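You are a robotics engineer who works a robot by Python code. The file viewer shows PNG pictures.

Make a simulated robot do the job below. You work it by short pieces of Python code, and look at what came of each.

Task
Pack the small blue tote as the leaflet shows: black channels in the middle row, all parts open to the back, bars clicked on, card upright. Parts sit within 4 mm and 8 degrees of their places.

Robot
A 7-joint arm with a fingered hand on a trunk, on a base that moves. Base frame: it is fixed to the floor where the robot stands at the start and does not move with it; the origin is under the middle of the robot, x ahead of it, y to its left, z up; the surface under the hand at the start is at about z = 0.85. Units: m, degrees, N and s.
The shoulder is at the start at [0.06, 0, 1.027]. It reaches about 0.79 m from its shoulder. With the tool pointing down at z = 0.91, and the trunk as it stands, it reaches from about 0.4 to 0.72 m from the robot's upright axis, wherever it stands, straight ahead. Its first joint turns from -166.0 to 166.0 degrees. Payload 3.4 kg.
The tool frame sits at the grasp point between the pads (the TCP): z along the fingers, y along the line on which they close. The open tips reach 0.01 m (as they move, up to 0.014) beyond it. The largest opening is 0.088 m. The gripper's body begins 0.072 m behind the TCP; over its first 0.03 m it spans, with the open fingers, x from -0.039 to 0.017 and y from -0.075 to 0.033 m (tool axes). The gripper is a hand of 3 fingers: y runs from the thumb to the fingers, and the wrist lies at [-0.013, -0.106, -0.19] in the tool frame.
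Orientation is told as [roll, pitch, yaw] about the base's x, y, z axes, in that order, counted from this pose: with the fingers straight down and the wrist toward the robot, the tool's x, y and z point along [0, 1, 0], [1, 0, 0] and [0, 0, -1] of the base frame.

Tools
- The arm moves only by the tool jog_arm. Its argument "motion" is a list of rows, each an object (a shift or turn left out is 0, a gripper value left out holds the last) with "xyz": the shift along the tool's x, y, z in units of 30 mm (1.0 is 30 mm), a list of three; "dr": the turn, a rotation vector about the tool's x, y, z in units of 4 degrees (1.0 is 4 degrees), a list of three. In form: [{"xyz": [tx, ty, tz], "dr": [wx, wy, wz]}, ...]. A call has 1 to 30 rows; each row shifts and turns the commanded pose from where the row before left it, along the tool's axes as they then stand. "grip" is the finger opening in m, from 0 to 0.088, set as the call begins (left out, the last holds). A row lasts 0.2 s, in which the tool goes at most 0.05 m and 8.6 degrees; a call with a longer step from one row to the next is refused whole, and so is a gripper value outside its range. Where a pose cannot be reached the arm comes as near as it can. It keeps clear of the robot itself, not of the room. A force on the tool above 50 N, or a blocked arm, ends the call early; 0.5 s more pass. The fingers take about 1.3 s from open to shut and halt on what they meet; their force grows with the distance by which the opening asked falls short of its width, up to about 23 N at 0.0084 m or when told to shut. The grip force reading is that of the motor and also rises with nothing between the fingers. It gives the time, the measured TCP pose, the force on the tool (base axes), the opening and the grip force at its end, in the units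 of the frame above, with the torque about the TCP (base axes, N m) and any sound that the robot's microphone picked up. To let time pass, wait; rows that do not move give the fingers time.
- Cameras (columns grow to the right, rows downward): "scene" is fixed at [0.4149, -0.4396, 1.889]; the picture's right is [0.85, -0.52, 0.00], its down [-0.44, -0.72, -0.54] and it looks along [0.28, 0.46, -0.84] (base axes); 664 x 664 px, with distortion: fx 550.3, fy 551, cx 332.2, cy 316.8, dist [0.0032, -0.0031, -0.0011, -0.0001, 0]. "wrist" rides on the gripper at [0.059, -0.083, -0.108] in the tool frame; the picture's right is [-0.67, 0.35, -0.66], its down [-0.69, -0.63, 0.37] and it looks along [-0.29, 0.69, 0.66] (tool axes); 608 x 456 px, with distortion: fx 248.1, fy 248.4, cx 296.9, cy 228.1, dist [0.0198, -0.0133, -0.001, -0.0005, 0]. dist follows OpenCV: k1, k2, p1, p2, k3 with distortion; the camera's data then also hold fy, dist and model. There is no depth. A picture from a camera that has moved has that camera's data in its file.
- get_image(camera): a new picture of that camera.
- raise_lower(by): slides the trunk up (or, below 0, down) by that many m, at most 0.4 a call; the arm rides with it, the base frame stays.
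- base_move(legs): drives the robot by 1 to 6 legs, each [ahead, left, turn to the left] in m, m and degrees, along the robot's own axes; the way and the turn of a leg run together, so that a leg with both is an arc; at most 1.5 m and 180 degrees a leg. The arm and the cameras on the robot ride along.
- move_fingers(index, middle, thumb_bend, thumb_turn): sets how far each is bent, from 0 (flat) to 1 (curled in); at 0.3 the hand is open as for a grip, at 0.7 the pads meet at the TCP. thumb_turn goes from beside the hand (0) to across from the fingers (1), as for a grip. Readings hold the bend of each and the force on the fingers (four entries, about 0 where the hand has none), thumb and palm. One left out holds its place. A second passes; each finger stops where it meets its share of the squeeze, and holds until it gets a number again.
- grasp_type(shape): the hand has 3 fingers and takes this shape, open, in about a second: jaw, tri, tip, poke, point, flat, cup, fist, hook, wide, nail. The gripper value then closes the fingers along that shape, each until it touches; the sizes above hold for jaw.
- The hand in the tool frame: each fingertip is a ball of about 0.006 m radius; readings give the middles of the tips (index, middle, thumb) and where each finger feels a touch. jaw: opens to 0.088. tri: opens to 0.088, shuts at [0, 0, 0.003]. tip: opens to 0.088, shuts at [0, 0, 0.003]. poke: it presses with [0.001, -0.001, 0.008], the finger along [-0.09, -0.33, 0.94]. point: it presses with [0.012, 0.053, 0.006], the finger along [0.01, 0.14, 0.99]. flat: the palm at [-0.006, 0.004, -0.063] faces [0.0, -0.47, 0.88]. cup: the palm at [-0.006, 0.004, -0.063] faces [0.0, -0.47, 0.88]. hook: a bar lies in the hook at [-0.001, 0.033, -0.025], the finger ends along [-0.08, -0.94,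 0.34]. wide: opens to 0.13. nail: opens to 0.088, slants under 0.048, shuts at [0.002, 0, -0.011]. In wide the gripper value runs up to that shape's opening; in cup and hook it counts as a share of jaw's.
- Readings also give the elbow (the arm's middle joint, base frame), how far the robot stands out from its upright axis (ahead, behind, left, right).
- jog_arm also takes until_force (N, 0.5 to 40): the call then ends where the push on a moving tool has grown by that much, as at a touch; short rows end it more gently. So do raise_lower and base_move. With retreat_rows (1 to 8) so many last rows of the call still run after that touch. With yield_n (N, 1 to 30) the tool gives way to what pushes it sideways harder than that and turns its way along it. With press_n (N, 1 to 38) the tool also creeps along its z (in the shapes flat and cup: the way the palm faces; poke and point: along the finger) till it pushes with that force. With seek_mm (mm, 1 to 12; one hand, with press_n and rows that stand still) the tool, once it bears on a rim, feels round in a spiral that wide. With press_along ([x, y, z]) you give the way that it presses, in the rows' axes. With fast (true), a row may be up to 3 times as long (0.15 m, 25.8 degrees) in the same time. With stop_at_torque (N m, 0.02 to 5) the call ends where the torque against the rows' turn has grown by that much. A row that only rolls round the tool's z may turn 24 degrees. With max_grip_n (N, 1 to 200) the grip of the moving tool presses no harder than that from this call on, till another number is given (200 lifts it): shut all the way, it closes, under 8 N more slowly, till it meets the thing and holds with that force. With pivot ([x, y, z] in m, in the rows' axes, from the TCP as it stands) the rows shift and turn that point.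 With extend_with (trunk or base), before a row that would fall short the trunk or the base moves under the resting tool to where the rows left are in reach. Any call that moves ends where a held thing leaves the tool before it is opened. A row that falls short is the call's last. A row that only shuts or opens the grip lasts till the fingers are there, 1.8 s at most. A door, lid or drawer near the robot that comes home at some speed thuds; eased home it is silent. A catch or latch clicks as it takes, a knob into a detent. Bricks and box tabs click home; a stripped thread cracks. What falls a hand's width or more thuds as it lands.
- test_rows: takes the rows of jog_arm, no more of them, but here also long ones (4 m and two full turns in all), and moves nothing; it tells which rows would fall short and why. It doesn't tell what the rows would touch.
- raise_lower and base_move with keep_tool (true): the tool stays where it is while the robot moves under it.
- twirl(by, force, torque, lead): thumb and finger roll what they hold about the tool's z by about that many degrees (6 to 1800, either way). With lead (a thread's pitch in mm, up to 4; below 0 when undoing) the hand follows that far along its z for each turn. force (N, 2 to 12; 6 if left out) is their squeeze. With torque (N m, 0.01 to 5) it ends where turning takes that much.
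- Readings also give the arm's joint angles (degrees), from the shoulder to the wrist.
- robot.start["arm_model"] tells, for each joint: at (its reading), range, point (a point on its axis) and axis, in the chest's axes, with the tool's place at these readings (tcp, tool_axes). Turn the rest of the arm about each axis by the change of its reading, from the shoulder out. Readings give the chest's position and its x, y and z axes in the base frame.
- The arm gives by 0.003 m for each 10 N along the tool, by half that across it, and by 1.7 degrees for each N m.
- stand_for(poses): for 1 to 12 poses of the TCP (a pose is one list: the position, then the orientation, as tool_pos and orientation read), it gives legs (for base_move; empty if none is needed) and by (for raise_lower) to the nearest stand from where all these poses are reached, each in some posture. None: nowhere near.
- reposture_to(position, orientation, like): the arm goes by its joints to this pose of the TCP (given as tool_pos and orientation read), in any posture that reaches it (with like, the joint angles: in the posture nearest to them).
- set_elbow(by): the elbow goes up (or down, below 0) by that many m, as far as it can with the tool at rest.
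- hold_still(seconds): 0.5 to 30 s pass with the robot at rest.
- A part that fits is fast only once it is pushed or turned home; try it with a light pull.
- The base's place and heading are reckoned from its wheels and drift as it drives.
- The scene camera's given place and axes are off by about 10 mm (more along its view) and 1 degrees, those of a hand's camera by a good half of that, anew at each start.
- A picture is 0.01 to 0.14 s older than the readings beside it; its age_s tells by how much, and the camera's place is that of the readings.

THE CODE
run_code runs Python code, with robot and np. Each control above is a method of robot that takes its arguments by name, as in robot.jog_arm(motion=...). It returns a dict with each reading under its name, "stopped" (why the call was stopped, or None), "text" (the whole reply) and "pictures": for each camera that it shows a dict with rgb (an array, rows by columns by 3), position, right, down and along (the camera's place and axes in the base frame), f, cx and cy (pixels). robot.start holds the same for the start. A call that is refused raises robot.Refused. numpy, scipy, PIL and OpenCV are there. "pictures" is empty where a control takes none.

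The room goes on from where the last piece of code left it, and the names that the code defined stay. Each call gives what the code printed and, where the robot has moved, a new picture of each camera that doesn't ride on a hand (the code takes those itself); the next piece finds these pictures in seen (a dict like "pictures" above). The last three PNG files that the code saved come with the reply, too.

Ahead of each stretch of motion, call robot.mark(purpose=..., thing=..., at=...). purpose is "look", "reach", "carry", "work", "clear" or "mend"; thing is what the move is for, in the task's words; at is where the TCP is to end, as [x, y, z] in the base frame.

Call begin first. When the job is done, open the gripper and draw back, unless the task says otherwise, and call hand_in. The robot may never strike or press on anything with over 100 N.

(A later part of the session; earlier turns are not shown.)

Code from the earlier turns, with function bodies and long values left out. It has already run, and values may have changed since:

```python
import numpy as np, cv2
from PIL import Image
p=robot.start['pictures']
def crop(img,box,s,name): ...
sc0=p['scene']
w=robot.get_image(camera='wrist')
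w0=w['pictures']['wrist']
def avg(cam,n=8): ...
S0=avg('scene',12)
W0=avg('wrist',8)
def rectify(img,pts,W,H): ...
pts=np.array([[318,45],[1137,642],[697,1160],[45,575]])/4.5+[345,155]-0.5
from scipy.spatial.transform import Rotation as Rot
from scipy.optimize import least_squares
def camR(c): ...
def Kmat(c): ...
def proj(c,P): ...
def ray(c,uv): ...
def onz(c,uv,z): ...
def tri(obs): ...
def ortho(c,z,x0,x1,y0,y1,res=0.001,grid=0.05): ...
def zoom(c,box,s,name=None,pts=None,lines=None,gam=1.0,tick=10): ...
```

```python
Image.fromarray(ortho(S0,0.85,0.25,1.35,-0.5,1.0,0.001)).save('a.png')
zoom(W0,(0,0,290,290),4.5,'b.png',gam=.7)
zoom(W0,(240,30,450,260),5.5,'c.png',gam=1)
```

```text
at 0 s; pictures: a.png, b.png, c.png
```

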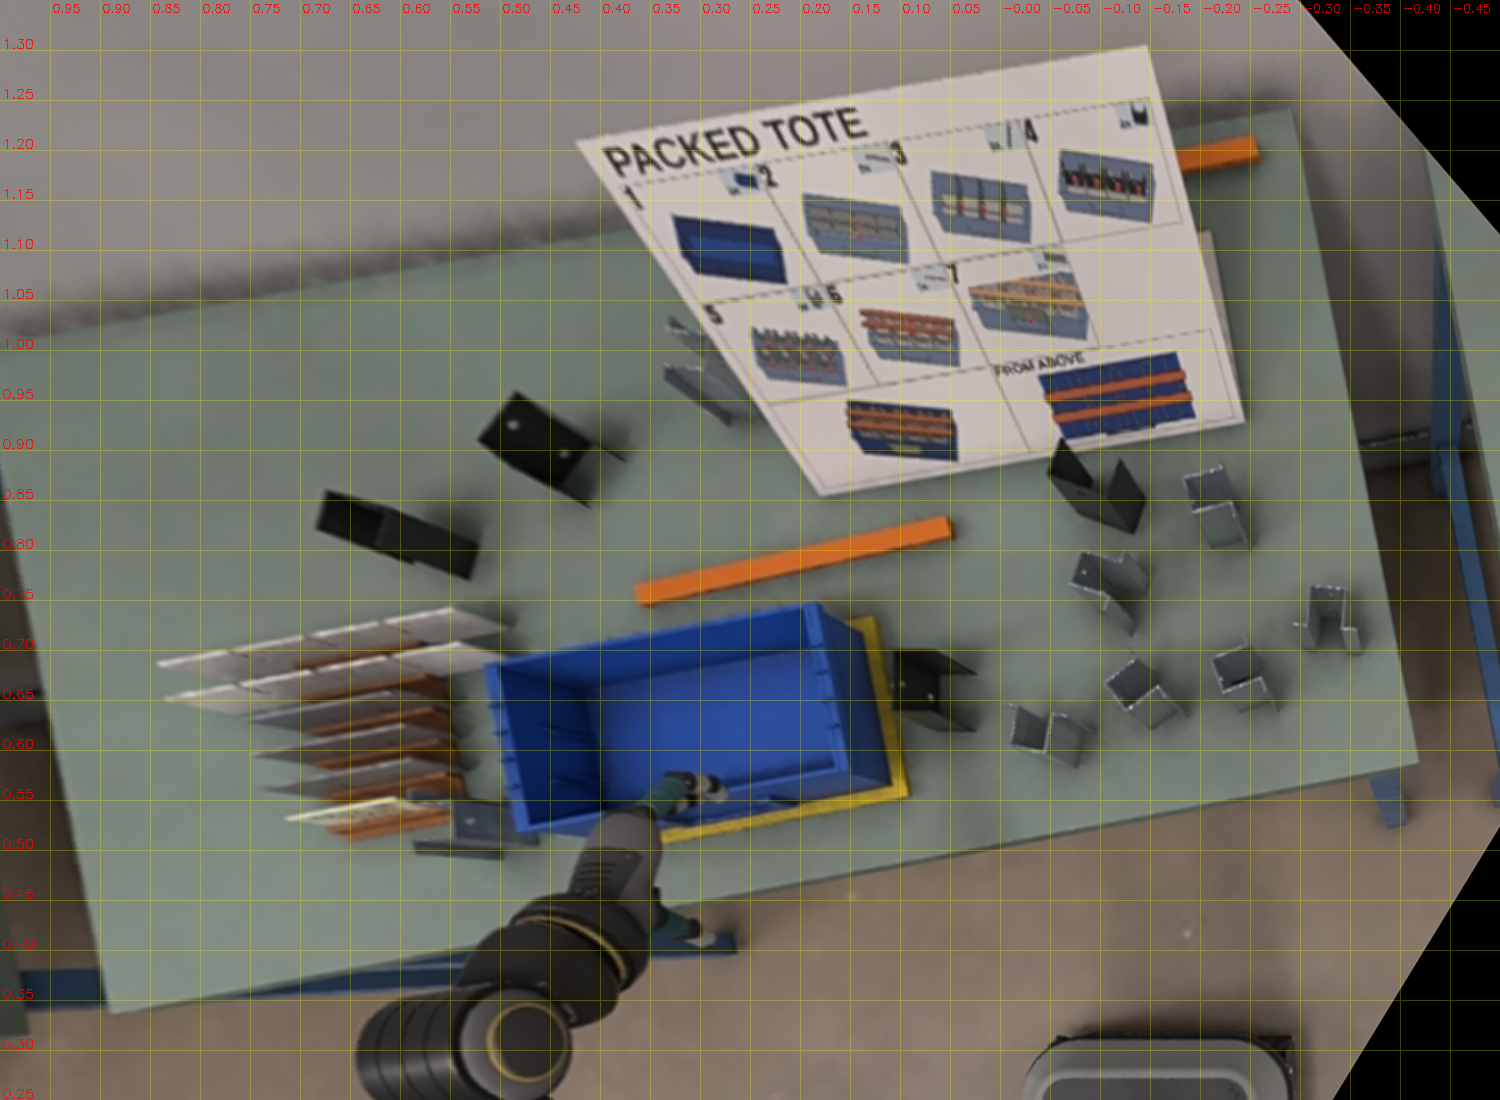

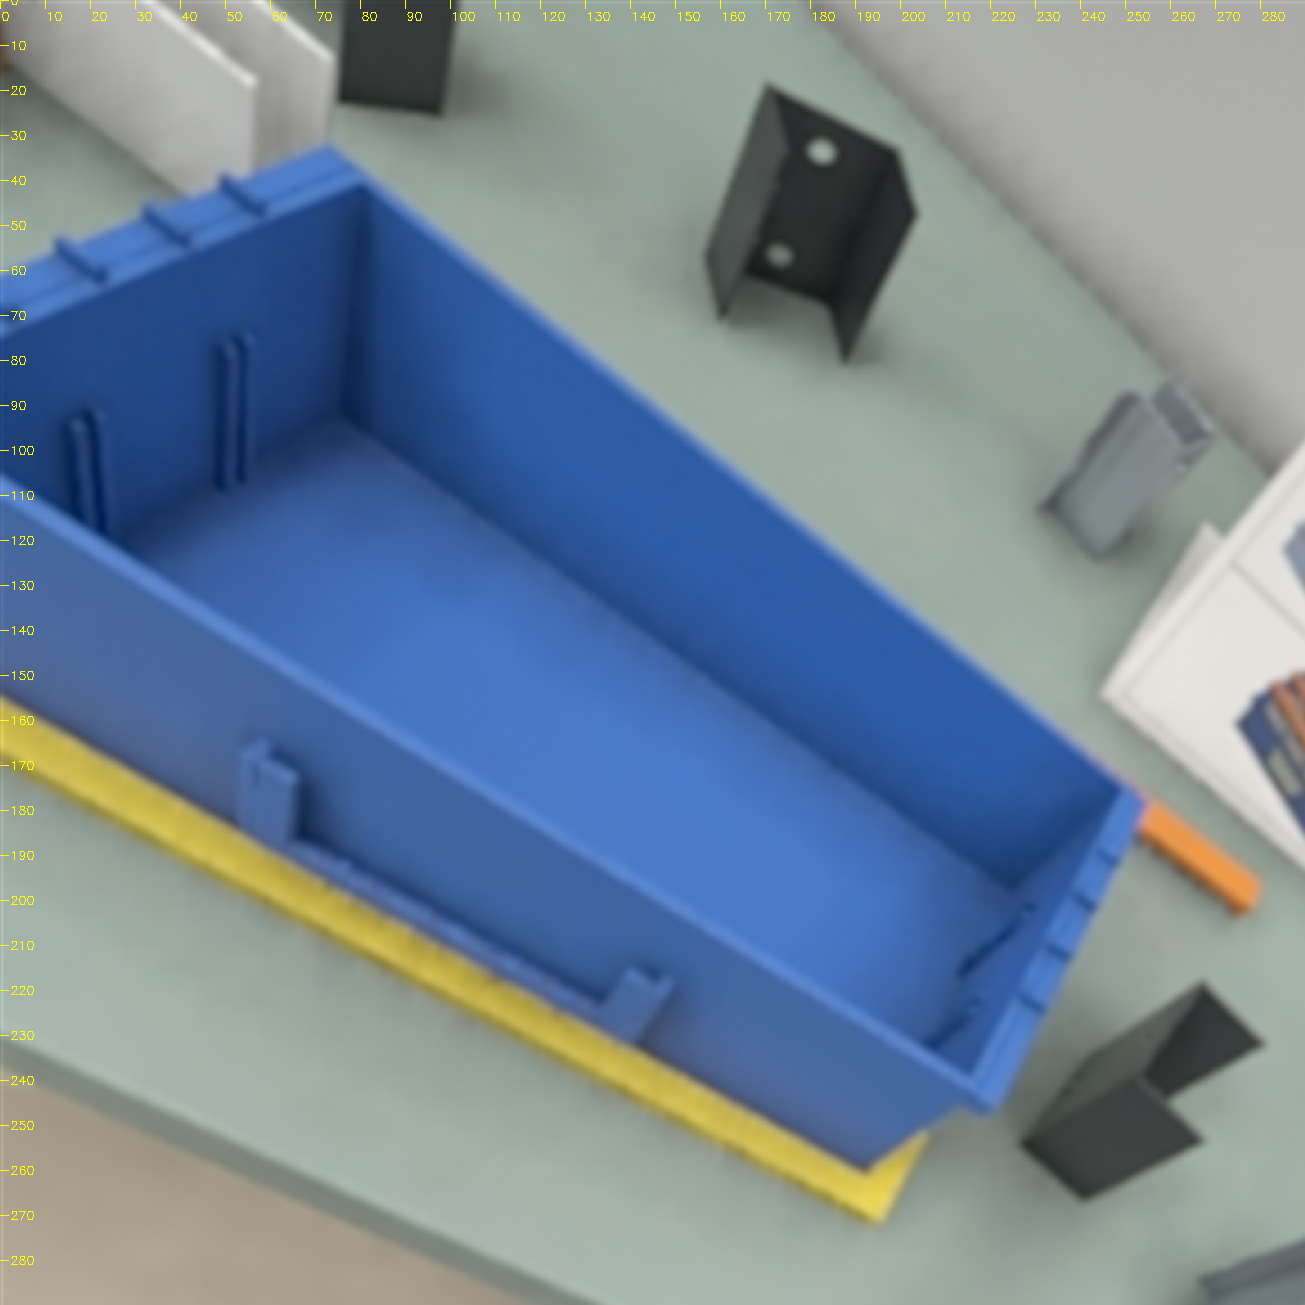

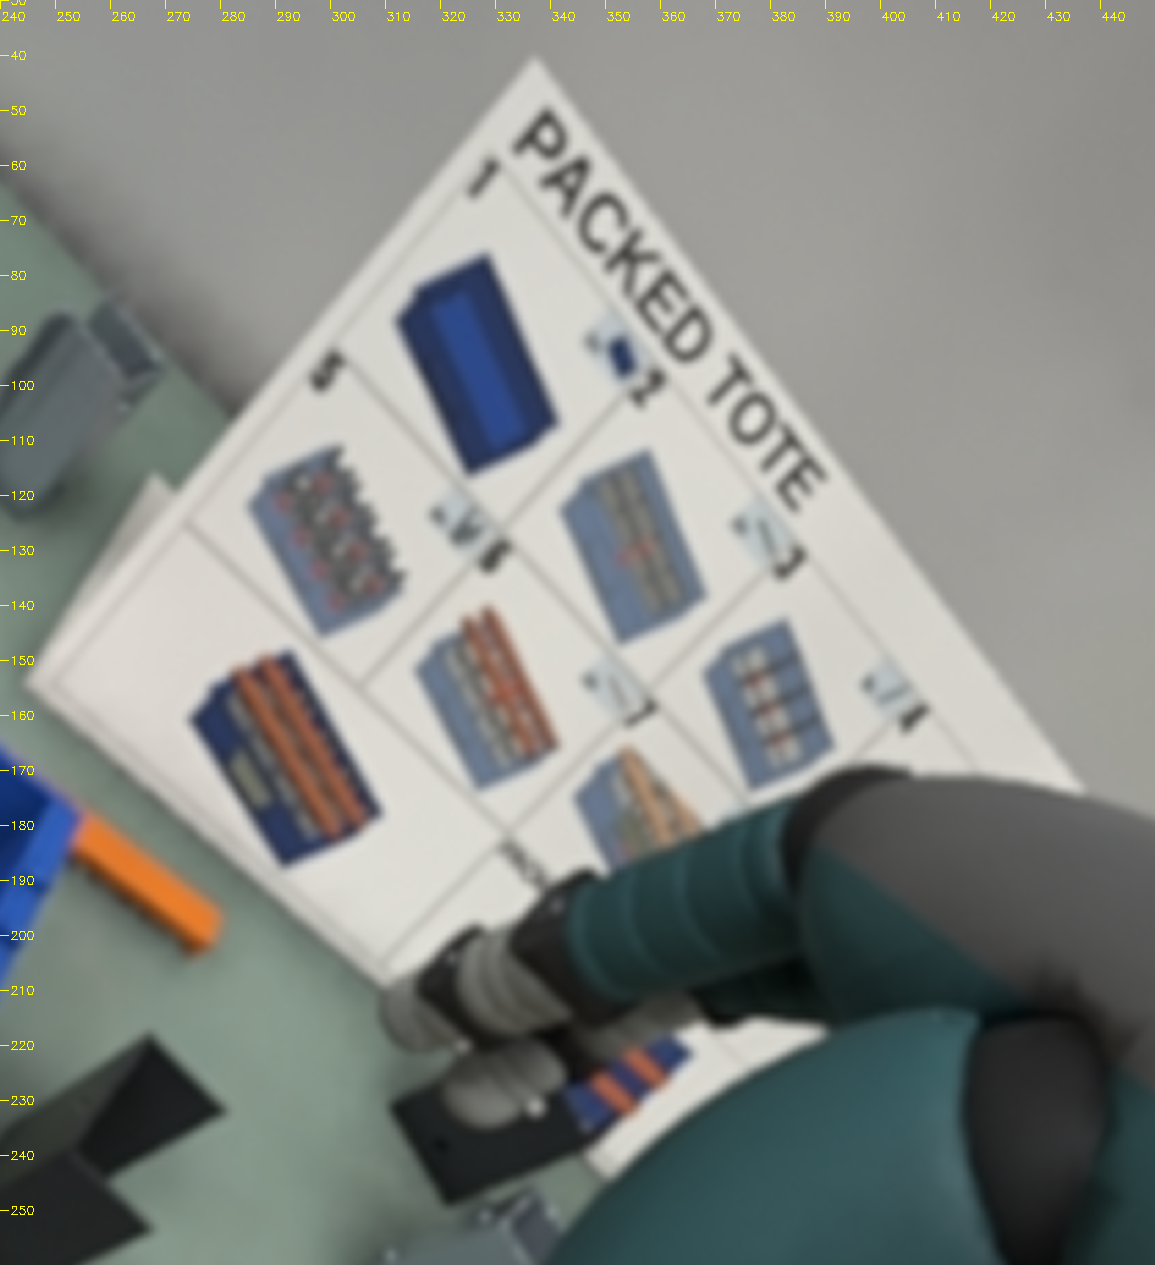

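```python
def Z(box0,s): return lambda u,v: np.array([box0[0]+u/s,box0[1]+v/s])
sc=Z((160,210),7); sb=Z((130,135),9); wb=Z((0,0),4.5); wc=Z((240,30),5.5)
pairs={
'rimBL':(sc(464,60),wb(331,144)),
'rimBR':(sc(1081,637),wb(1145,797)),
'rimFR':(sc(668,938),wb(995,1108)),
'inBL':(sc(476,98),wb(366,184)),
'inFR':(sc(658,904),wb(975,1073)),
'floorBL':(sc(520,272),wb(340,418)),
'yelFR':(sc(683,1134),wb(880,1222)),
'botFR':(sc(690,1072),wb(868,1172)),
'div1R':(sb(997,602),wb(333,57)),
'div2R':(sb(897,660),wb(256,77)),
'barR':(np.array([345+147/4.5-.5,155+772/4.5-.5]),wb(1262,885)),
'leafBL':(pts[3],wc(25,683)),
'leafTL':(pts[0],wc(535,55)),
'holdR':(sc(475,790),wb(670,985)),
'ribB':(sc(375,240),wb(235,340)),
'ribF':(sc(247,320),wb(85,415)),
}
for k,(a,b) in pairs.items():
    P,e=tri([(S0,a),(W0,b)]); print(k,P,e)
```

```text
rimBL [0.6527 0.3933 0.9703] [array([1.5, 3.7]), array([-3.9, -8.7])]
rimBR [0.7085 0.1098 0.967 ] [array([-0.2,  1.7]), array([ 0.2, -2. ])]
rimFR [0.5592 0.0794 0.975 ] [array([-0.7,  1.6]), array([ 0.6, -2.5])]
inBL [0.6486 0.377  0.9724] [array([1.2, 3.1]), array([-3. , -7.2])]
inFR [0.5622 0.0902 0.976 ] [array([-0.5,  1.3]), array([ 0.5, -2. ])]
floorBL [0.6475 0.3752 0.8871] [array([0.6, 3.7]), array([-2. , -6.8])]
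yelFR [0.5488 0.0707 0.8868] [array([-0.3,  0.6]), array([ 0.3, -0.8])]
botFR [0.5588 0.0854 0.8902] [array([-0.5,  0.9]), array([ 0.4, -1.3])]
div1R [0.7151 0.4573 0.9322] [array([1.8, 3.7]), array([-3.8, -8.2])]
div2R [0.6829 0.4498 0.9348] [array([1.8, 3.8]), array([-4.2, -8.6])]
barR [0.8162 0.0334 0.885 ] [array([-0.3,  1.6]), array([ 0.2, -1.5])]
leafBL [0.8394 0.1579 0.8768] [array([-0.1,  2.6]), array([ 0.1, -2.7])]
leafTL [0.9923 0.1859 1.1283] [array([0.9, 3.2]), array([ 0.2, -4. ])]
holdR [0.5376 0.1646 0.9507] [array([-0.8,  2. ]), array([ 0.9, -3.4])]
ribB [0.6013 0.3632 0.9457] [array([0.9, 3.6]), array([-3. , -7.7])]
ribF [0.5518 0.3472 0.9545] [array([0.6, 3.7]), array([-3. , -8.5])]
at 0 s; pictures: none, as the robot has not moved
```

```python
R0=np.array([[0,1,0],[1,0,0],[0,0,-1.]]).T
def Rtool(o): return Rot.from_euler('xyz',o,degrees=True).as_matrix()@R0
def ori(R): return Rot.from_matrix(R@R0.T).as_euler('xyz',degrees=True)
st=robot.start
Rt=Rtool(st['orientation']); pt=np.array(st['tool_pos'])
tips=np.array(st['fingertips'])@Rt.T+pt
print(robot.get_image(camera='wrist')['text'], robot.get_image(camera='wrist')['taken'])
print(Rt.T@(W0['position']-pt), camR(W0)@Rt)
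print(proj(S0,tips),proj(W0,tips))
zoom(S0,(130,260,250,350),9,'a.png',pts=tips)
zoom(W0,(230,160,420,380),5.5,'b.png',pts=tips)
```

```text
taken 
[ 0.0598 -0.0828 -0.1092] [[-0.6707  0.3485 -0.6547]
 [-0.6849 -0.6297  0.3665]
 [-0.2846  0.6943  0.6611]]
[[217.9481 310.8116]
 [222.6795 316.9064]
 [160.95   340.509 ]] [[309.877  222.4123]
 [322.8364 234.4967]
 [250.8719 362.0892]]
at 0 s; pictures: a.png, b.png
```

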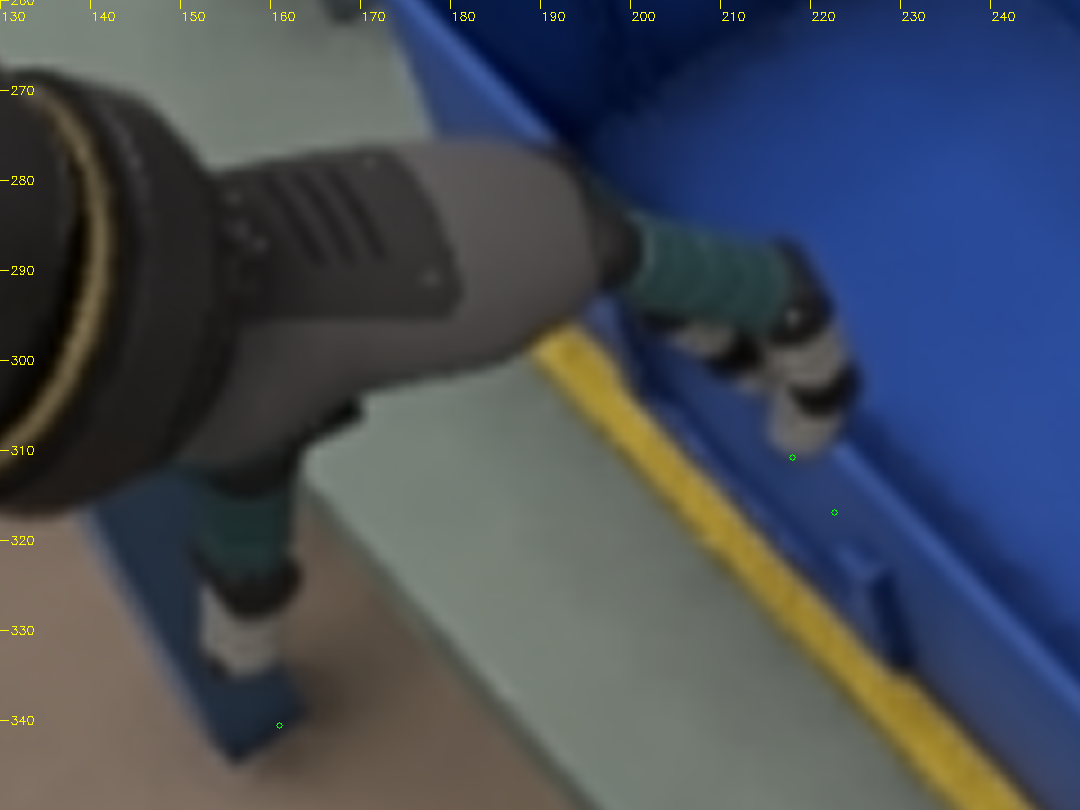

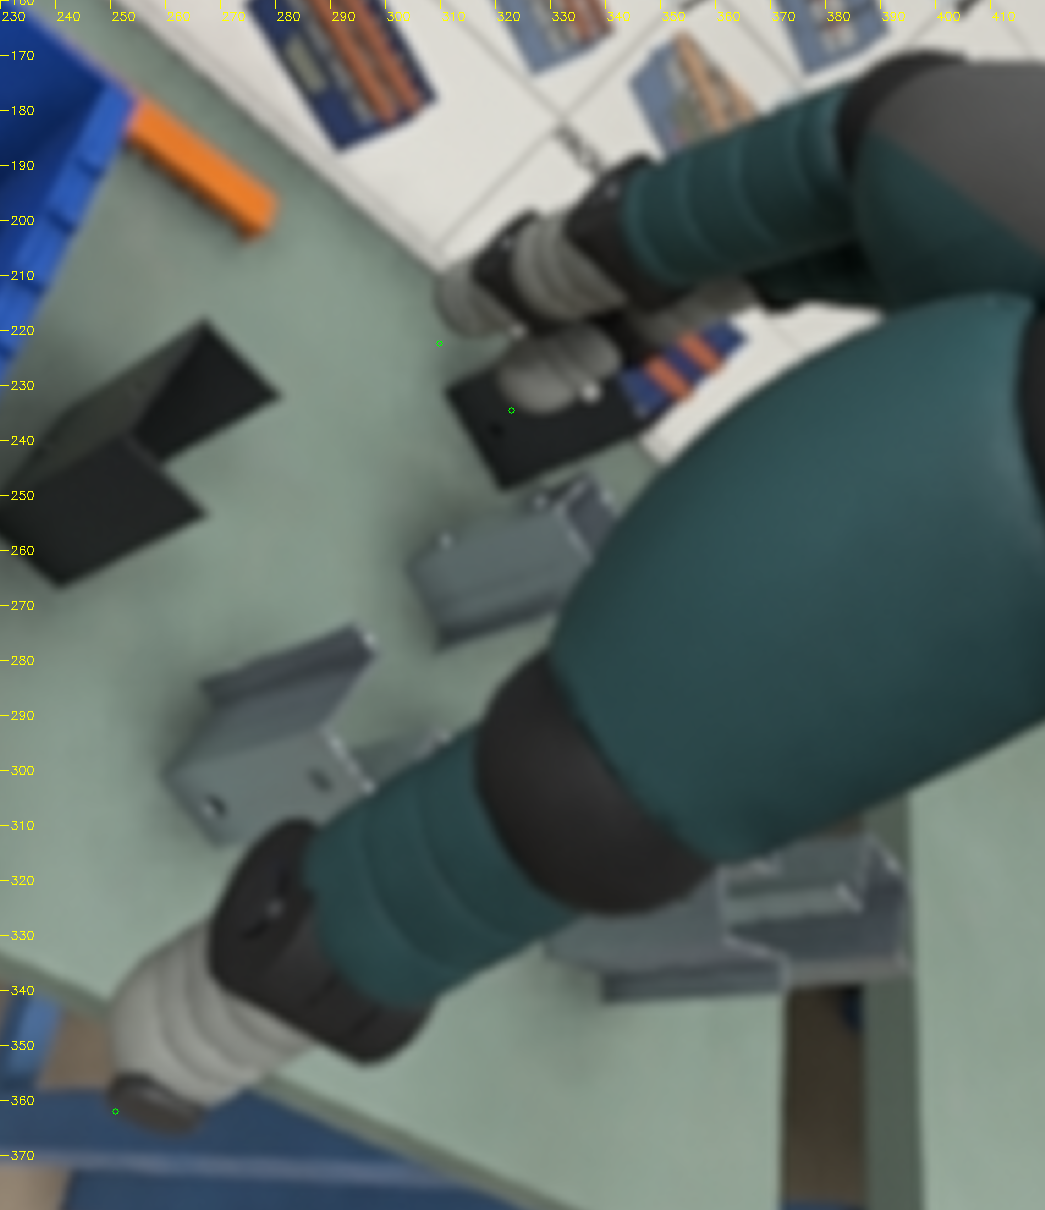

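```python
PR={}  # priors
V={}
def par(n,v,s): PR[n]=(v,s); V.setdefault(n,v)
for a in 'xyz':
    par('s_t'+a,0,0.012 if a=='z' else .008); par('s_r'+a,0,np.radians(.8)); par('w_t'+a,0,0.005); par('w_r'+a,0,np.radians(.5))
def Rz(a): c,s=np.cos(a),np.sin(a); return np.array([[c,-s,0],[s,c,0],[0,0,1.]])
def cal(c,v=None):
    v=v or V
    k='s' if c['f']>400 else 'w'
    R=camR(c); d=dict(c)
    pos=c['position']+R.T@np.array([v[k+'_tx'],v[k+'_ty'],v[k+'_tz']])
    R=Rot.from_rotvec([v[k+'_rx'],v[k+'_ry'],v[k+'_rz']]).as_matrix()@R
    s=c.get('st')
    if k=='w' and s and (s+'_x') in v:
        Q=Rz(v[s+'_a']); b=np.array(c['bxy'].tolist()+[0]); pos=Q@(pos-b)+b+[v[s+'_x'],v[s+'_y'],0]; R=R@Q.T
    d['position']=pos; d['right'],d['down'],d['along']=R
    return d
par('zt',0.85,0.004)
par('tx',.62,1);par('ty',.26,1);par('ta',np.radians(10.9),1)
par('Lo',.15,1);par('Wo',.08,1);par('H',.095,1);par('tw',.003,.002);par('lip',.008,.01);par('fl',.003,.001)
par('yl',.012,.01);par('yh',.004,.004)
par('ba',np.radians(10.9),1);par('bx',.585,1);par('by',-.415,1);par('bL',1.33,1);par('bD',.67,1)
def TT(v,u,w,z): return Rz(v['ta'])@np.array([u,w,z])+[v['tx'],v['ty'],v['zt']]
def TB(v,u,w,z=0): return Rz(v['ba'])@np.array([u,w,z])+[v['bx'],v['by'],v['zt']]
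OBS=[]
def ob(c,fn,uv,s=.7): OBS.append((c,fn,np.array(uv,float),s))
fns={'rimBL':lambda v:TT(v,v['Wo'],v['Lo']+v['lip'],v['H']),'rimBR':lambda v:TT(v,v['Wo'],-v['Lo']-v['lip'],v['H']),'rimFR':lambda v:TT(v,-v['Wo'],-v['Lo']-v['lip'],v['H']),
'inBL':lambda v:TT(v,v['Wo']-v['tw'],v['Lo']-v['tw'],v['H']),'inFR':lambda v:TT(v,-v['Wo']+v['tw'],-v['Lo']+v['tw'],v['H']),
'floorBL':lambda v:TT(v,v['Wo']-v['tw'],v['Lo']-v['tw'],v['fl']),'botFR':lambda v:TT(v,-v['Wo'],-v['Lo'],v['yh']),'yelFR':lambda v:TT(v,-v['Wo']-v['yl'],-v['Lo']-v['yl'],0)}
for k,(a,b) in pairs.items():
    if k in fns: f=fns[k]
    else:
        P,_=tri([(S0,a),(W0,b)])
        for i,ax in enumerate('xyz'): par(k+ax,P[i],1)
        f=(lambda k:lambda v:np.array([v[k+'x'],v[k+'y'],v[k+'z']]))(k)
    ob(S0,f,a);ob(W0,f,b)
ob(S0,lambda v:TT(v,-v['Wo'],v['Lo']+v['lip'],v['H']),sc(66,315))
ob(S0,lambda v:TT(v,-v['Wo']+v['tw'],v['Lo']-v['tw'],v['H']),sc(100,328))
ob(S0,lambda v:TT(v,v['Wo']-v['tw'],-v['Lo']+v['tw'],v['H']),sc(1037,615))
ob(S0,lambda v:TT(v,v['Wo'],-v['Lo'],v['yh']),sc(1070,778))
ob(W0,lambda v:TT(v,v['Wo']-v['tw'],-v['Lo']+v['tw'],v['fl']),wb(1012,890))
# table corners
for (u,w),xy in {(0,0):(.587,-.417),(0,1):(.337,.890),(1,0):(1.24,-.291)}.items():
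    uv=proj(S0,[xy[0],xy[1],.85])[0]; ob(S0,(lambda u,w:lambda v:TB(v,u*v['bD'],w*v['bL']))(u,w),uv,1.)
ob(S0,lambda v:TB(v,v['bD'],v['bL']),(249,75.5),1.5)
ob(W0,lambda v:TB(v,0,0),(371.5,395),1.5)
ob(S0,lambda v:tips[1],(218.8,307.3),1);ob(S0,lambda v:tips[2],(157,331.5),1.5);ob(S0,lambda v:tips[0],(214,301),2)
ob(W0,lambda v:tips[0],(315.5,214.8),1.5);ob(W0,lambda v:tips[1],(327,228.5),1.5);ob(W0,lambda v:tips[2],(260,351),3)
def solve(names,obs,verbose=True):
    def res(x):
        v=dict(V); v.update(zip(names,x)); cc={}; r=[]
        for c,fn,uv,s in obs:
            if id(c) not in cc: cc[id(c)]=cal(c,v)
            r+=list((proj(cc[id(c)],fn(v))[0]-uv)/s)
        return np.r_[r,[(v[n]-PR[n][0])/PR[n][1] for n in names]]
    o=least_squares(res,[V[n] for n in names],loss='soft_l1',x_scale=1e-3)
    V.update(zip(names,o.x)); sd=np.sqrt(np.diag(np.linalg.pinv(o.jac.T@o.jac)))
    if verbose:
        print(' '.join('%s=%.4f(%.4f)'%(n,V[n],s) for n,s in zip(names,sd))); print(np.round(o.fun[:2*len(obs)],1))
solve(list(PR),OBS)
```

```text
s_tx=0.0002(0.0047) s_rx=0.0150(0.0047) w_tx=-0.0040(0.0011) w_rx=0.0108(0.0073) s_ty=0.0012(0.0044) s_ry=-0.0067(0.0050) w_ty=0.0027(0.0016) w_ry=-0.0007(0.0048) s_tz=0.0016(0.0083) s_rz=0.0046(0.0073) w_tz=-0.0028(0.0022) w_rz=0.0032(0.0054) zt=0.8529(0.0035) tx=0.6093(0.0024) ty=0.2329(0.0025) ta=0.1974(0.0083) Lo=0.1407(0.0015) Wo=0.0761(0.0009) H=0.0963(0.0017) tw=0.0048(0.0007) lip=0.0072(0.0008) fl=0.0030(0.0010) yl=0.0128(0.0009) yh=0.0051(0.0021) ba=0.1917(0.0080) bx=0.5856(0.0049) by=-0.4349(0.0053) bL=1.2955(0.0127) bD=0.6593(0.0073) div1Rx=0.7165(0.0051) div1Ry=0.4551(0.0058) div1Rz=0.9121(0.0051) div2Rx=0.6844(0.0048) div2Ry=0.4485(0.0057) div2Rz=0.9141(0.0051) barRx=0.8227(0.0046) barRy=0.0243(0.0032) barRz=0.8633(0.0047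) leafBLx=0.8469(0.0050) leafBLy=0.1522(0.0036) leafBLz=0.8529(0.0051) leafTLx=0.9948(0.0059) leafTLy=0.1799(0.0043) leafTLz=1.1153(0.0033) holdRx=0.5423(0.0023) holdRy=0.1652(0.0019) holdRz=0.9151(0.0041) ribBx=0.6058(0.0038) ribBy=0.3690(0.0046) ribBz=0.9166(0.0051) ribFx=0.5569(0.0034) ribFy=0.3577(0.0046) ribFz=0.9192(0.0054)
[ 0.2  0.1  0.5  0.6 -0.2 -1.3  1.6  0.7  0.5  0.5  1.1 -1.  -0.1 -1.8 -0.6  0.5 -0.2 -0.3 -1.  -0.  -0.4  0.4 -0.2 -0.7  0.2  0.3 -0.9  0.  -0.2  0.2 -0.2
 -0.   0.2  0.4 -0.  -0.2  0.1  0.3 -0.  -0.1  0.  -0.1 -0.   0.1 -0.   0.5  0.  -0.5  0.1  0.5 -0.  -0.4 -0.2  0.7  0.1 -0.5 -0.1 -0.5  0.   0.2 -0.  -0.3
 -0.   0.1 -0.1 -0.1  0.1  0.2  0.7 -0.1  0.1 -0.1 -0.2  0.5  0.1 -0.2  0.5  0.1 -0.2 -0.2 -0.4 -0.7  0.7  1.1 -0.3  0.  -0.4 -0.5 -0.1  0.1 -0.3  0.9  0.4
 -0.2  0.1 -0.5]
at 0 s; pictures: none, as the robot has not moved
```

```python
S=cal(S0)
def mosaic(ims,nc,name):
    h=max(i.shape[0] for i in ims);w=max(i.shape[1] for i in ims)
    nr=(len(ims)+nc-1)//nc; M=np.zeros((nr*h,nc*w,3),np.uint8)
    for k,i in enumerate(ims): M[(k//nc)*h:(k//nc)*h+i.shape[0],(k%nc)*w:(k%nc)*w+i.shape[1]]=i
    Image.fromarray(M).save(name)
cs={'C1':(257,180),'C2':(313,203),'C3':(307,358),'C4':(430,372),'H1':(162,241),'H2':(372,233),'H3':(316,410),'H4':(359,442),'H5':(395,481),'H6':(446,505),'H7':(395,400),'H8':(458,424)}
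keys=list(cs)
mosaic([zoom(S,(cs[k][0]-28,cs[k][1]-28,cs[k][0]+28,cs[k][1]+28),10,gam=.55 if k[0]=='C' else .9) for k in keys[:4]],2,'a.png')
mosaic([zoom(S,(cs[k][0]-28,cs[k][1]-28,cs[k][0]+28,cs[k][1]+28),10,gam=.9) for k in keys[4:8]],2,'b.png')
mosaic([zoom(S,(cs[k][0]-28,cs[k][1]-28,cs[k][0]+28,cs[k][1]+28),10,gam=.9) for k in keys[8:]],2,'c.png')
```

```text
at 0 s; pictures: a.png, b.png, c.png
```

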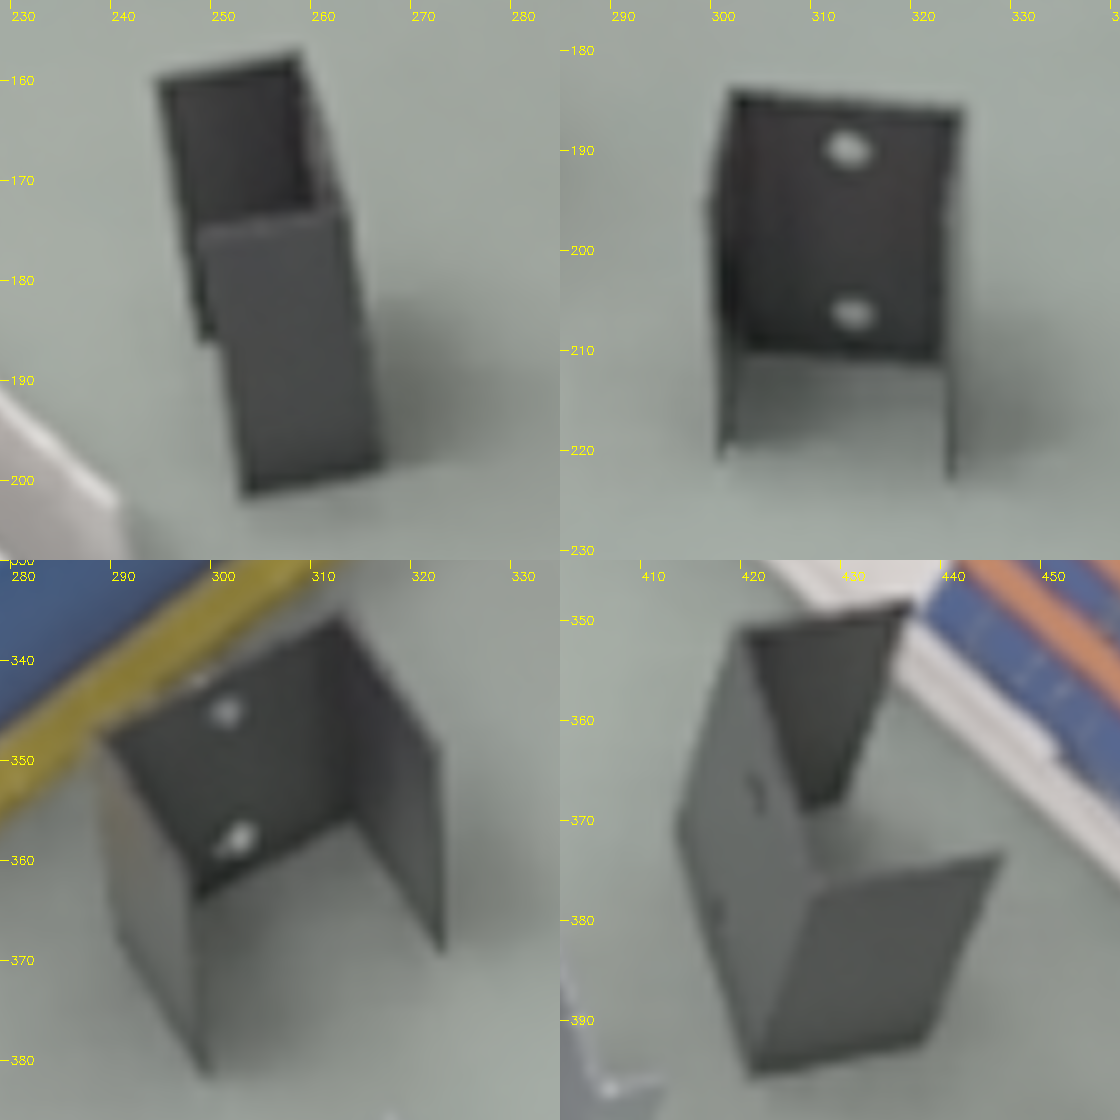

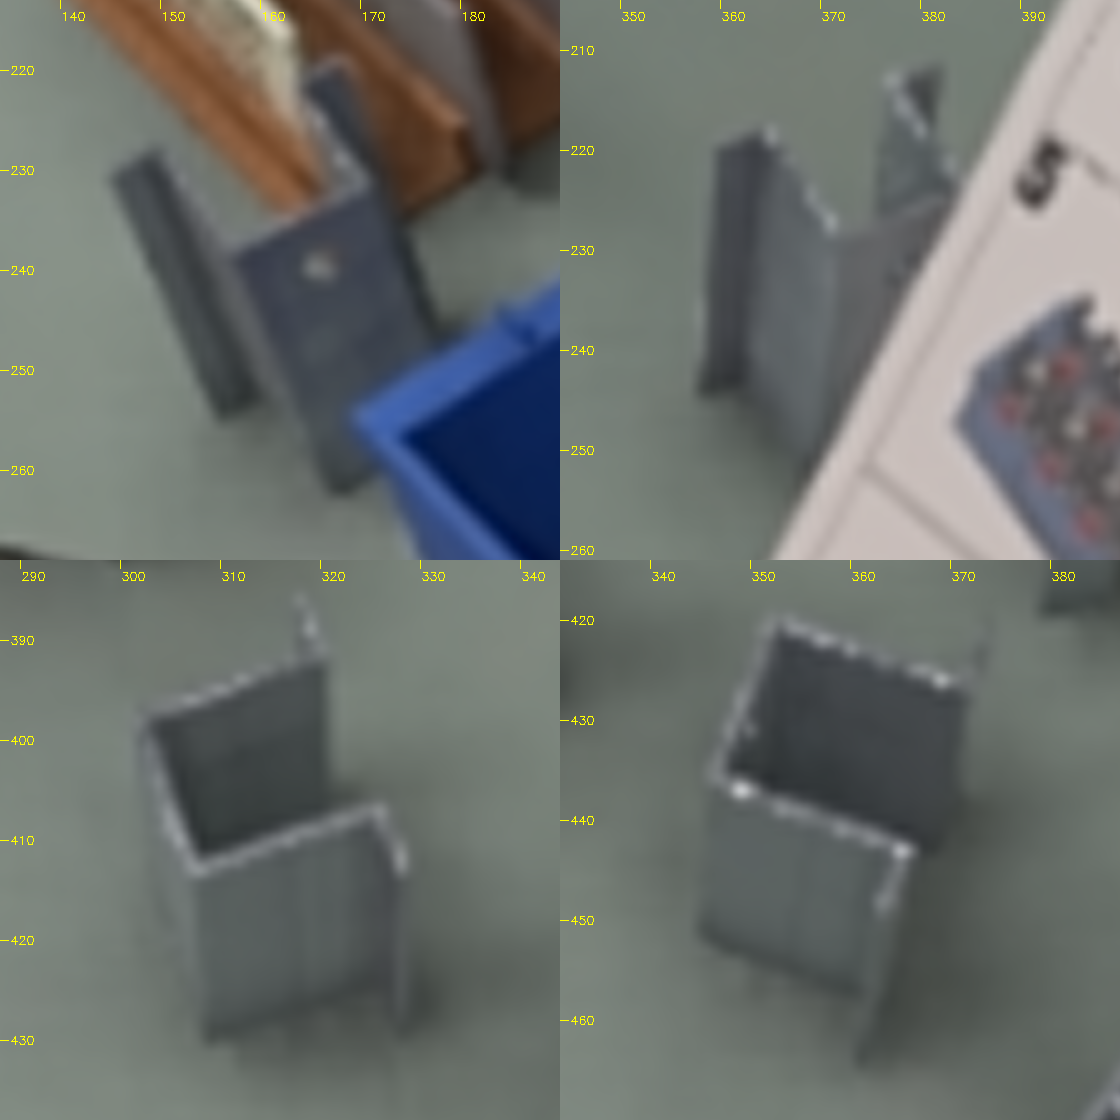

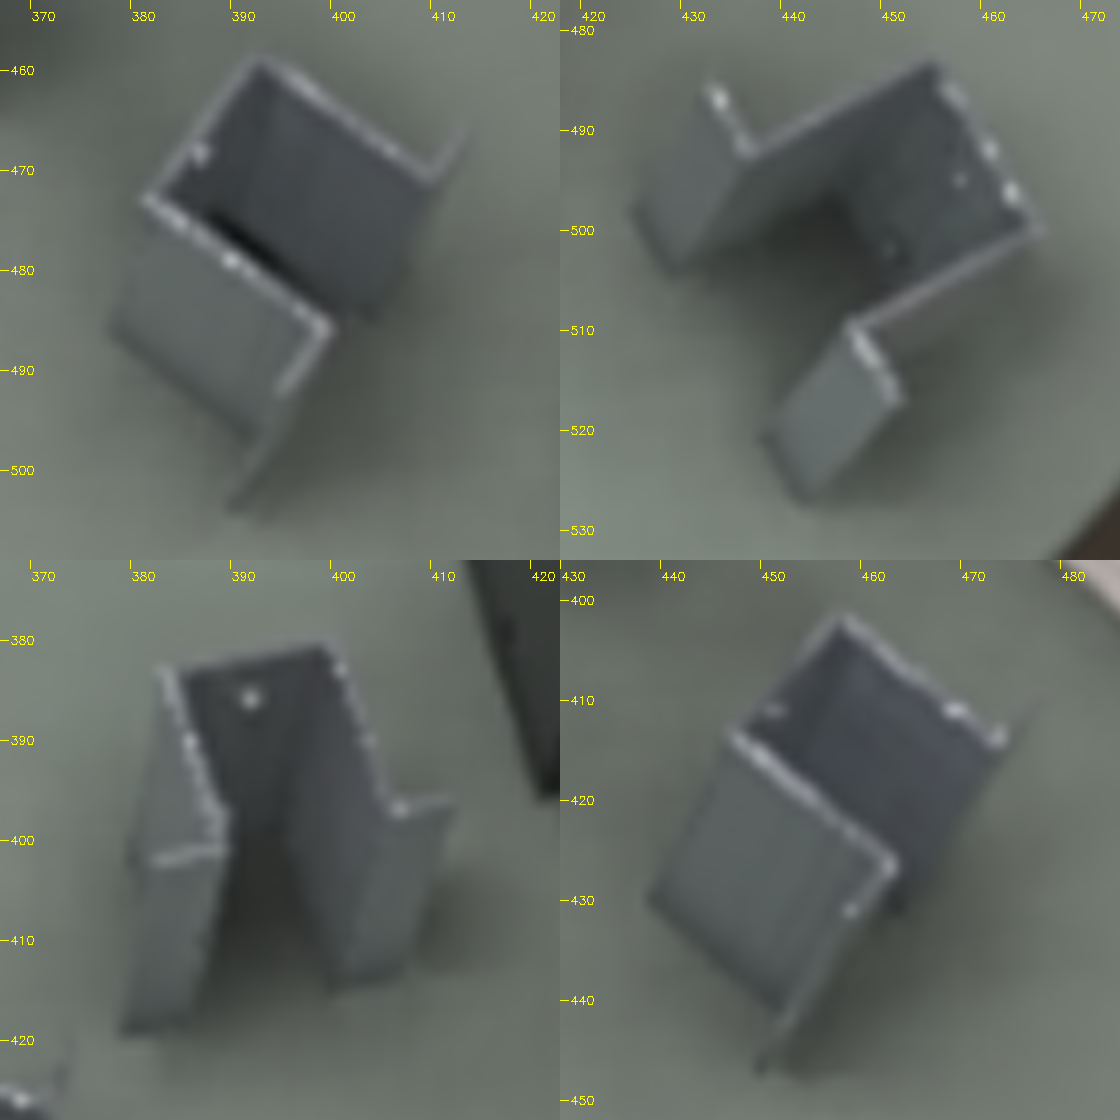

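```python
PC={
'C1':dict(wRt=(258.8,157.2),wLt=(263.7,172.7),eRt=(244.5,159.7),eLt=(248.6,174.5),wLb=(267.2,198.7),eLb=(253.2,201.8),eRb=(249,186.7)),
'C2':dict(wRt=(302,184),wLt=(325.5,185.7),eRb=(301,221),eLb=(324.3,223),eRt=(299.3,196)),
'C3':dict(wLt=(313,335.3),wRt=(288.3,347.3),eLt=(323,348.5),eRt=(298,361),eLb=(323.5,369.3),eRb=(299.8,382),wRb=(290.5,367.5)),
'C4':dict(wLt=(419.5,351),wRt=(427.8,376.5),eLt=(437.5,348),eRt=(446.5,373.3),wLb=(413.3,371),wRb=(421,395.8),eRb=(438.7,392.2),eLb=(430,368.5)),
'H1':dict(wLt=(157,238.5),wRt=(170.5,232),fLt=(145,230.5),fRt=(168.5,219),wLb=(167.5,262.5),fLb=(156.3,255)),
'H2':dict(wLt=(371.3,228.3),eLt=(364.5,218),eRt=(377,213),fLt=(359.5,220),fRt=(382,211.3),fLb=(357.8,244.5)),
'H3':dict(wLt=(302.3,397.3),wRt=(307.5,413.3),eLt=(320.3,391),eRt=(326,407),fLt=(318,385.5),fRt=(328.5,413),wRb=(308.3,430.3),fRb=(328.7,429.5)),
'H4':dict(wLt=(352.3,419.7),wRt=(346,435.8),eLt=(372,426.3),eRt=(365.8,443),fRt=(363.3,449),wRb=(344.7,451.8),fRb=(361,465)),
'H5':dict(wLt=(392.8,458.5),wRt=(381.3,473),eLt=(410.3,471),eRt=(399.8,485.7),fRt=(395,492),fLt=(414,465),wRb=(377.7,486),fRb=(389.7,504.3)),
'H6':dict(wRt=(455.5,483),wLt=(466.3,500.3),eRt=(436.7,492.7),eLt=(447,509.8),fRt=(433,485.3),fLt=(452,517.3),fRb=(425,498.5),fLb=(442.5,527.7)),
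'H7':dict(wRt=(383.2,382.7),wLt=(400,380.3),eRt=(389.5,401),eLt=(406,397.3),fRt=(382.3,402),fLt=(412.5,396),fRb=(379,419.7),fLb=(407,413.5)),
'H8':dict(wLt=(458,401.3),wRt=(447,413.7),eLt=(474,414.5),eRt=(463.3,426.7),fRt=(458.7,431.7),wRb=(438.7,430),fRb=(449.7,447.5))}
for n,val in dict(CW=.058,CD=.038,CH=.08,HW=.034,HD=.038,HF=.06,HH=.08).items(): par(n,val,.02)
def PP(v,k,a,b,z): return Rz(v[k+'a'])@np.array([a,b,z])+[v[k+'x'],v[k+'y'],v['zt']]
def corner(k,n):
    t=k[0]
    return lambda v:PP(v,k,(-1 if n[0]=='w' else 1)*v[t+'D']/2,(1 if n[1]=='L' else -1)*(v['HF'] if n[0]=='f' else v[t+'W'])/2,v[t+'H'] if n[2]=='t' else 0)
for k,d in PC.items():
    Q={n:onz(S,uv,.853+(.08 if n[2]=='t' else 0))[0] for n,uv in d.items()}
    c=np.mean(list(Q.values()),0); a=np.mean([q for n,q in Q.items() if n[0]!='w' and n[1]=='L'],0)-np.mean([q for n,q in Q.items() if n[0]!='w' and n[1]=='R'],0)
    par(k+'x',c[0],1);par(k+'y',c[1],1);par(k+'a',np.arctan2(a[1],a[0])-np.pi/2,3)
    for n,uv in d.items(): ob(S0,corner(k,n),uv,.5)
for n,uv in dict(wRt=wb(767,83),wLt=wb(900,148),eLt=wb(918,214),eLb=wb(846,363),eRb=wb(720,321),wRb=wb(704,255)).items(): ob(W0,corner('C2',n),uv)
for n,uv in dict(wLt=wb(1203,980),eLt=wb(1265,1043),eRt=wb(1205,1140),eRb=wb(1085,1200),wRb=wb(1019,1143),wRt=wb(1140,1075)).items(): ob(W0,corner('C3',n),uv)
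solve(list(PR),OBS,False)
S=cal(S0)
print({n:round(V[n],4) for n in 'zt tx ty ta ba Lo Wo H CW CD CH HW HD HF HH'.split()})
def toT(P): return (np.atleast_2d(P)-[V['tx'],V['ty'],V['zt']])@Rz(V['ta'])
for k in PC: print(k,np.round([V[k+'x'],V[k+'y']],3),toT([V[k+'x'],V[k+'y'],0])[0,:2],round((np.degrees(V[k+'a']-V['ta'])+180)%360-180))
for n,(a,b) in dict(L1=((412,80),(997,602)),L2=((316,135),(897,660)),X1=((350,310),(640,578)),X2=((250,368),(552,648)),X3=((152,425),(455,712)),card=((87,522),(298,733))).items():
    A=toT(onz(S,[sb(*a),sb(*b)],V['zt']+.06)); print(n,A[0],A[1],np.linalg.norm(A[0]-A[1]))
print('rack',toT(onz(S,[sb(92,688),sb(292,897),sb(405,900),sb(760,680)],V['zt']+.004)))
print('bar1',toT(onz(S,[sc(815,275),sc(857,246),np.array([345+147/4.5-.5,155+772/4.5-.5])],V['zt']+.011)))
print('bar2',toT(onz(S,[np.array([345+1165/4.5-.5,155+885/4.5-.5]),np.array([345+1140/4.5-.5,155+910/4.5-.5]),np.array([345+1030/4.5-.5,155+780/4.5-.5])],V['zt']+.011)))
print('leaf',toT(onz(S,pts[[3,2]],V['zt'])),toT(onz(S,pts[[0,1]],V['leafTLz'])),toT(onz(S,[345+953/4.5-.5,155+905/4.5-.5],V['zt'])))
print('table',toT([TB(V,0,0),TB(V,V['bD'],V['bL'])]))
print('robot',toT([0,0,0]))
print('plate',onz(S,[(66,416),(119,549),(78,428),(113,530)],.87),onz(S,[(160,490),(228,610)],.25))
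```

```text
{'zt': np.float64(0.852), 'tx': np.float64(0.6089), 'ty': np.float64(0.2332), 'ta': np.float64(0.1969), 'ba': np.float64(0.1918), 'Lo': np.float64(0.1404), 'Wo': np.float64(0.0759), 'H': np.float64(0.0979), 'CW': np.float64(0.056), 'CD': np.float64(0.0367), 'CH': np.float64(0.0883), 'HW': np.float64(0.0325), 'HD': np.float64(0.0365), 'HF': np.float64(0.0579), 'HH': np.float64(0.0876)}
C1 [0.787 0.519] [0.2301 0.2453] 153
C2 [0.867 0.376] [0.2811 0.0893] -139
C3 [0.644 0.022] [-0.0069 -0.2142] -102
C4 [ 0.837 -0.131] [ 0.1527 -0.4022] -31
H1 [0.517 0.448] [-0.0482  0.2283] 82
H2 [0.94  0.224] [ 0.3228 -0.0742] 73
H3 [ 0.601 -0.084] [-0.07   -0.3094] -23
H4 [ 0.641 -0.174] [-0.0477 -0.4054] -63
H5 [ 0.656 -0.268] [-0.0517 -0.5006] -81
H6 [ 0.712 -0.35 ] [-0.0126 -0.5923] 164
H7 [ 0.742 -0.141] [ 0.0569 -0.3934] -120
H8 [ 0.817 -0.242] [ 0.1113 -0.507 ] -87
L1 [0.1487 0.4692 0.06  ] [0.1488 0.1983 0.06  ] 0.27088356456689483
L2 [0.1158 0.4685 0.06  ] [0.1169 0.1997 0.06  ] 0.268805676888269
X1 [0.0837 0.4037 0.06  ] [0.0842 0.2686 0.06  ] 0.13514184654814385
X2 [0.0511 0.4033 0.06  ] [0.0527 0.2637 0.06  ] 0.13958734705475
X3 [0.0196 0.4029 0.06  ] [0.0212 0.2623 0.06  ] 0.1406065682381943
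card [-0.0128  0.384   0.06  ] [-0.0129  0.2835  0.06  ] 0.10043999917561686
rack [[-0.0278  0.3876  0.004 ]
 [-0.0288  0.2879  0.004 ]
 [-0.0071  0.2667  0.004 ]
 [ 0.1097  0.2665  0.004 ]]
bar1 [[ 0.1421  0.0639  0.011 ]
 [ 0.1606  0.064   0.011 ]
 [ 0.1681 -0.2448  0.011 ]]
bar2 [[ 0.4757 -0.6102  0.011 ]
 [ 0.4557 -0.6097  0.011 ]
 [ 0.4774 -0.5344  0.011 ]]
leaf [[ 0.2178 -0.1233  0.    ]
 [ 0.2112 -0.5466  0.    ]] [[ 0.3655 -0.1272  0.2644]
 [ 0.3592 -0.5485  0.2644]] [[ 0.4014 -0.5484  0.    ]]
table [[-0.1532 -0.6476  0.    ]
 [ 0.5109  0.6437  0.    ]]
robot [[-0.6427 -0.1096 -0.852 ]]
plate [[ 0.1887  0.1666  0.87  ]
 [ 0.1926 -0.1174  0.87  ]
 [ 0.2009  0.1308  0.87  ]
 [ 0.1944 -0.0824  0.87  ]] [[ 0.2134  0.1715  0.25  ]
 [ 0.2474 -0.2117  0.25  ]]
at 0 s; pictures: none, as the robot has not moved
```

```python
zoom(S,(0,330,260,664),3.6,'a.png',gam=.55,tick=20)
zoom(S,(480,270,664,664),3,'b.png',gam=.8,tick=20)
zoom(S,(0,0,260,200),4.5,'c.png',gam=.8,tick=20)
AM=robot.start['arm_model']
Ap=np.array(AM['point']);Aa=np.array(AM['axis']);Aa/=np.linalg.norm(Aa,axis=1,keepdims=True);Aq=np.array(AM['at']);Ar=np.array(AM['range'])
def rotm(a,t):
    K=np.array([[0,-a[2],a[1]],[a[2],0,-a[0]],[-a[1],a[0],0]]); return np.eye(3)+np.sin(t)*K+(1-np.cos(t))*K@K
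TA=np.array(AM['tool_axes']).T; U,_,Vt=np.linalg.svd(TA); TA=U@Vt
def fk(q,full=False):
    R=np.eye(3);t=np.zeros(3);P=[];A=[]
    for i in range(7):
        p=R@Ap[i]+t;a=R@Aa[i];P.append(p);A.append(a)
        Q=rotm(a,np.radians(q[i]-Aq[i])); R=Q@R; t=Q@(t-p)+p
    x=R@np.array(AM['tcp'])+t
    return (x,R@TA,np.array(P),np.array(A)) if full else (x,R@TA)
x,R,P,A=fk(np.zeros(7),True); print(x,R,P,A,sep='\n')
for pose in ([1.16,-0.24,0.86,0,0,11],[1.16,-0.24,0.86,0,-45,11]):
    r=robot.stand_for(poses=[pose]); print(r['text'])
```

```text
[0.0906 0.0116 0.7866]
[[ 0.     -0.7983  0.6022]
 [ 1.     -0.0003 -0.0005]
 [ 0.0006  0.6022  0.7983]]
[[ 0.0605 -0.0005 -0.1532]
 [ 0.0605 -0.0006  0.0003]
 [ 0.0605 -0.0007  0.0784]
 [ 0.0949 -0.0008  0.2607]
 [ 0.0607 -0.0008  0.3601]
 [ 0.0608 -0.001   0.5713]
 [ 0.0608 -0.001   0.6413]]
[[-0.0005  0.0006 -1.    ]
 [ 0.      1.      0.0006]
 [ 0.0006 -0.0006  1.    ]
 [ 0.      1.      0.0006]
 [ 0.0005 -0.0006  1.    ]
 [ 0.0001  1.      0.0006]
 [ 0.0005 -0.0006  1.    ]]
legs: None
by: None
legs: [[0.525, -0.075, 0.0], [0.0, 0.0, 15.0]]
by: -0.2
at 0 s; pictures: scene, a.png, b.png, c.png
```

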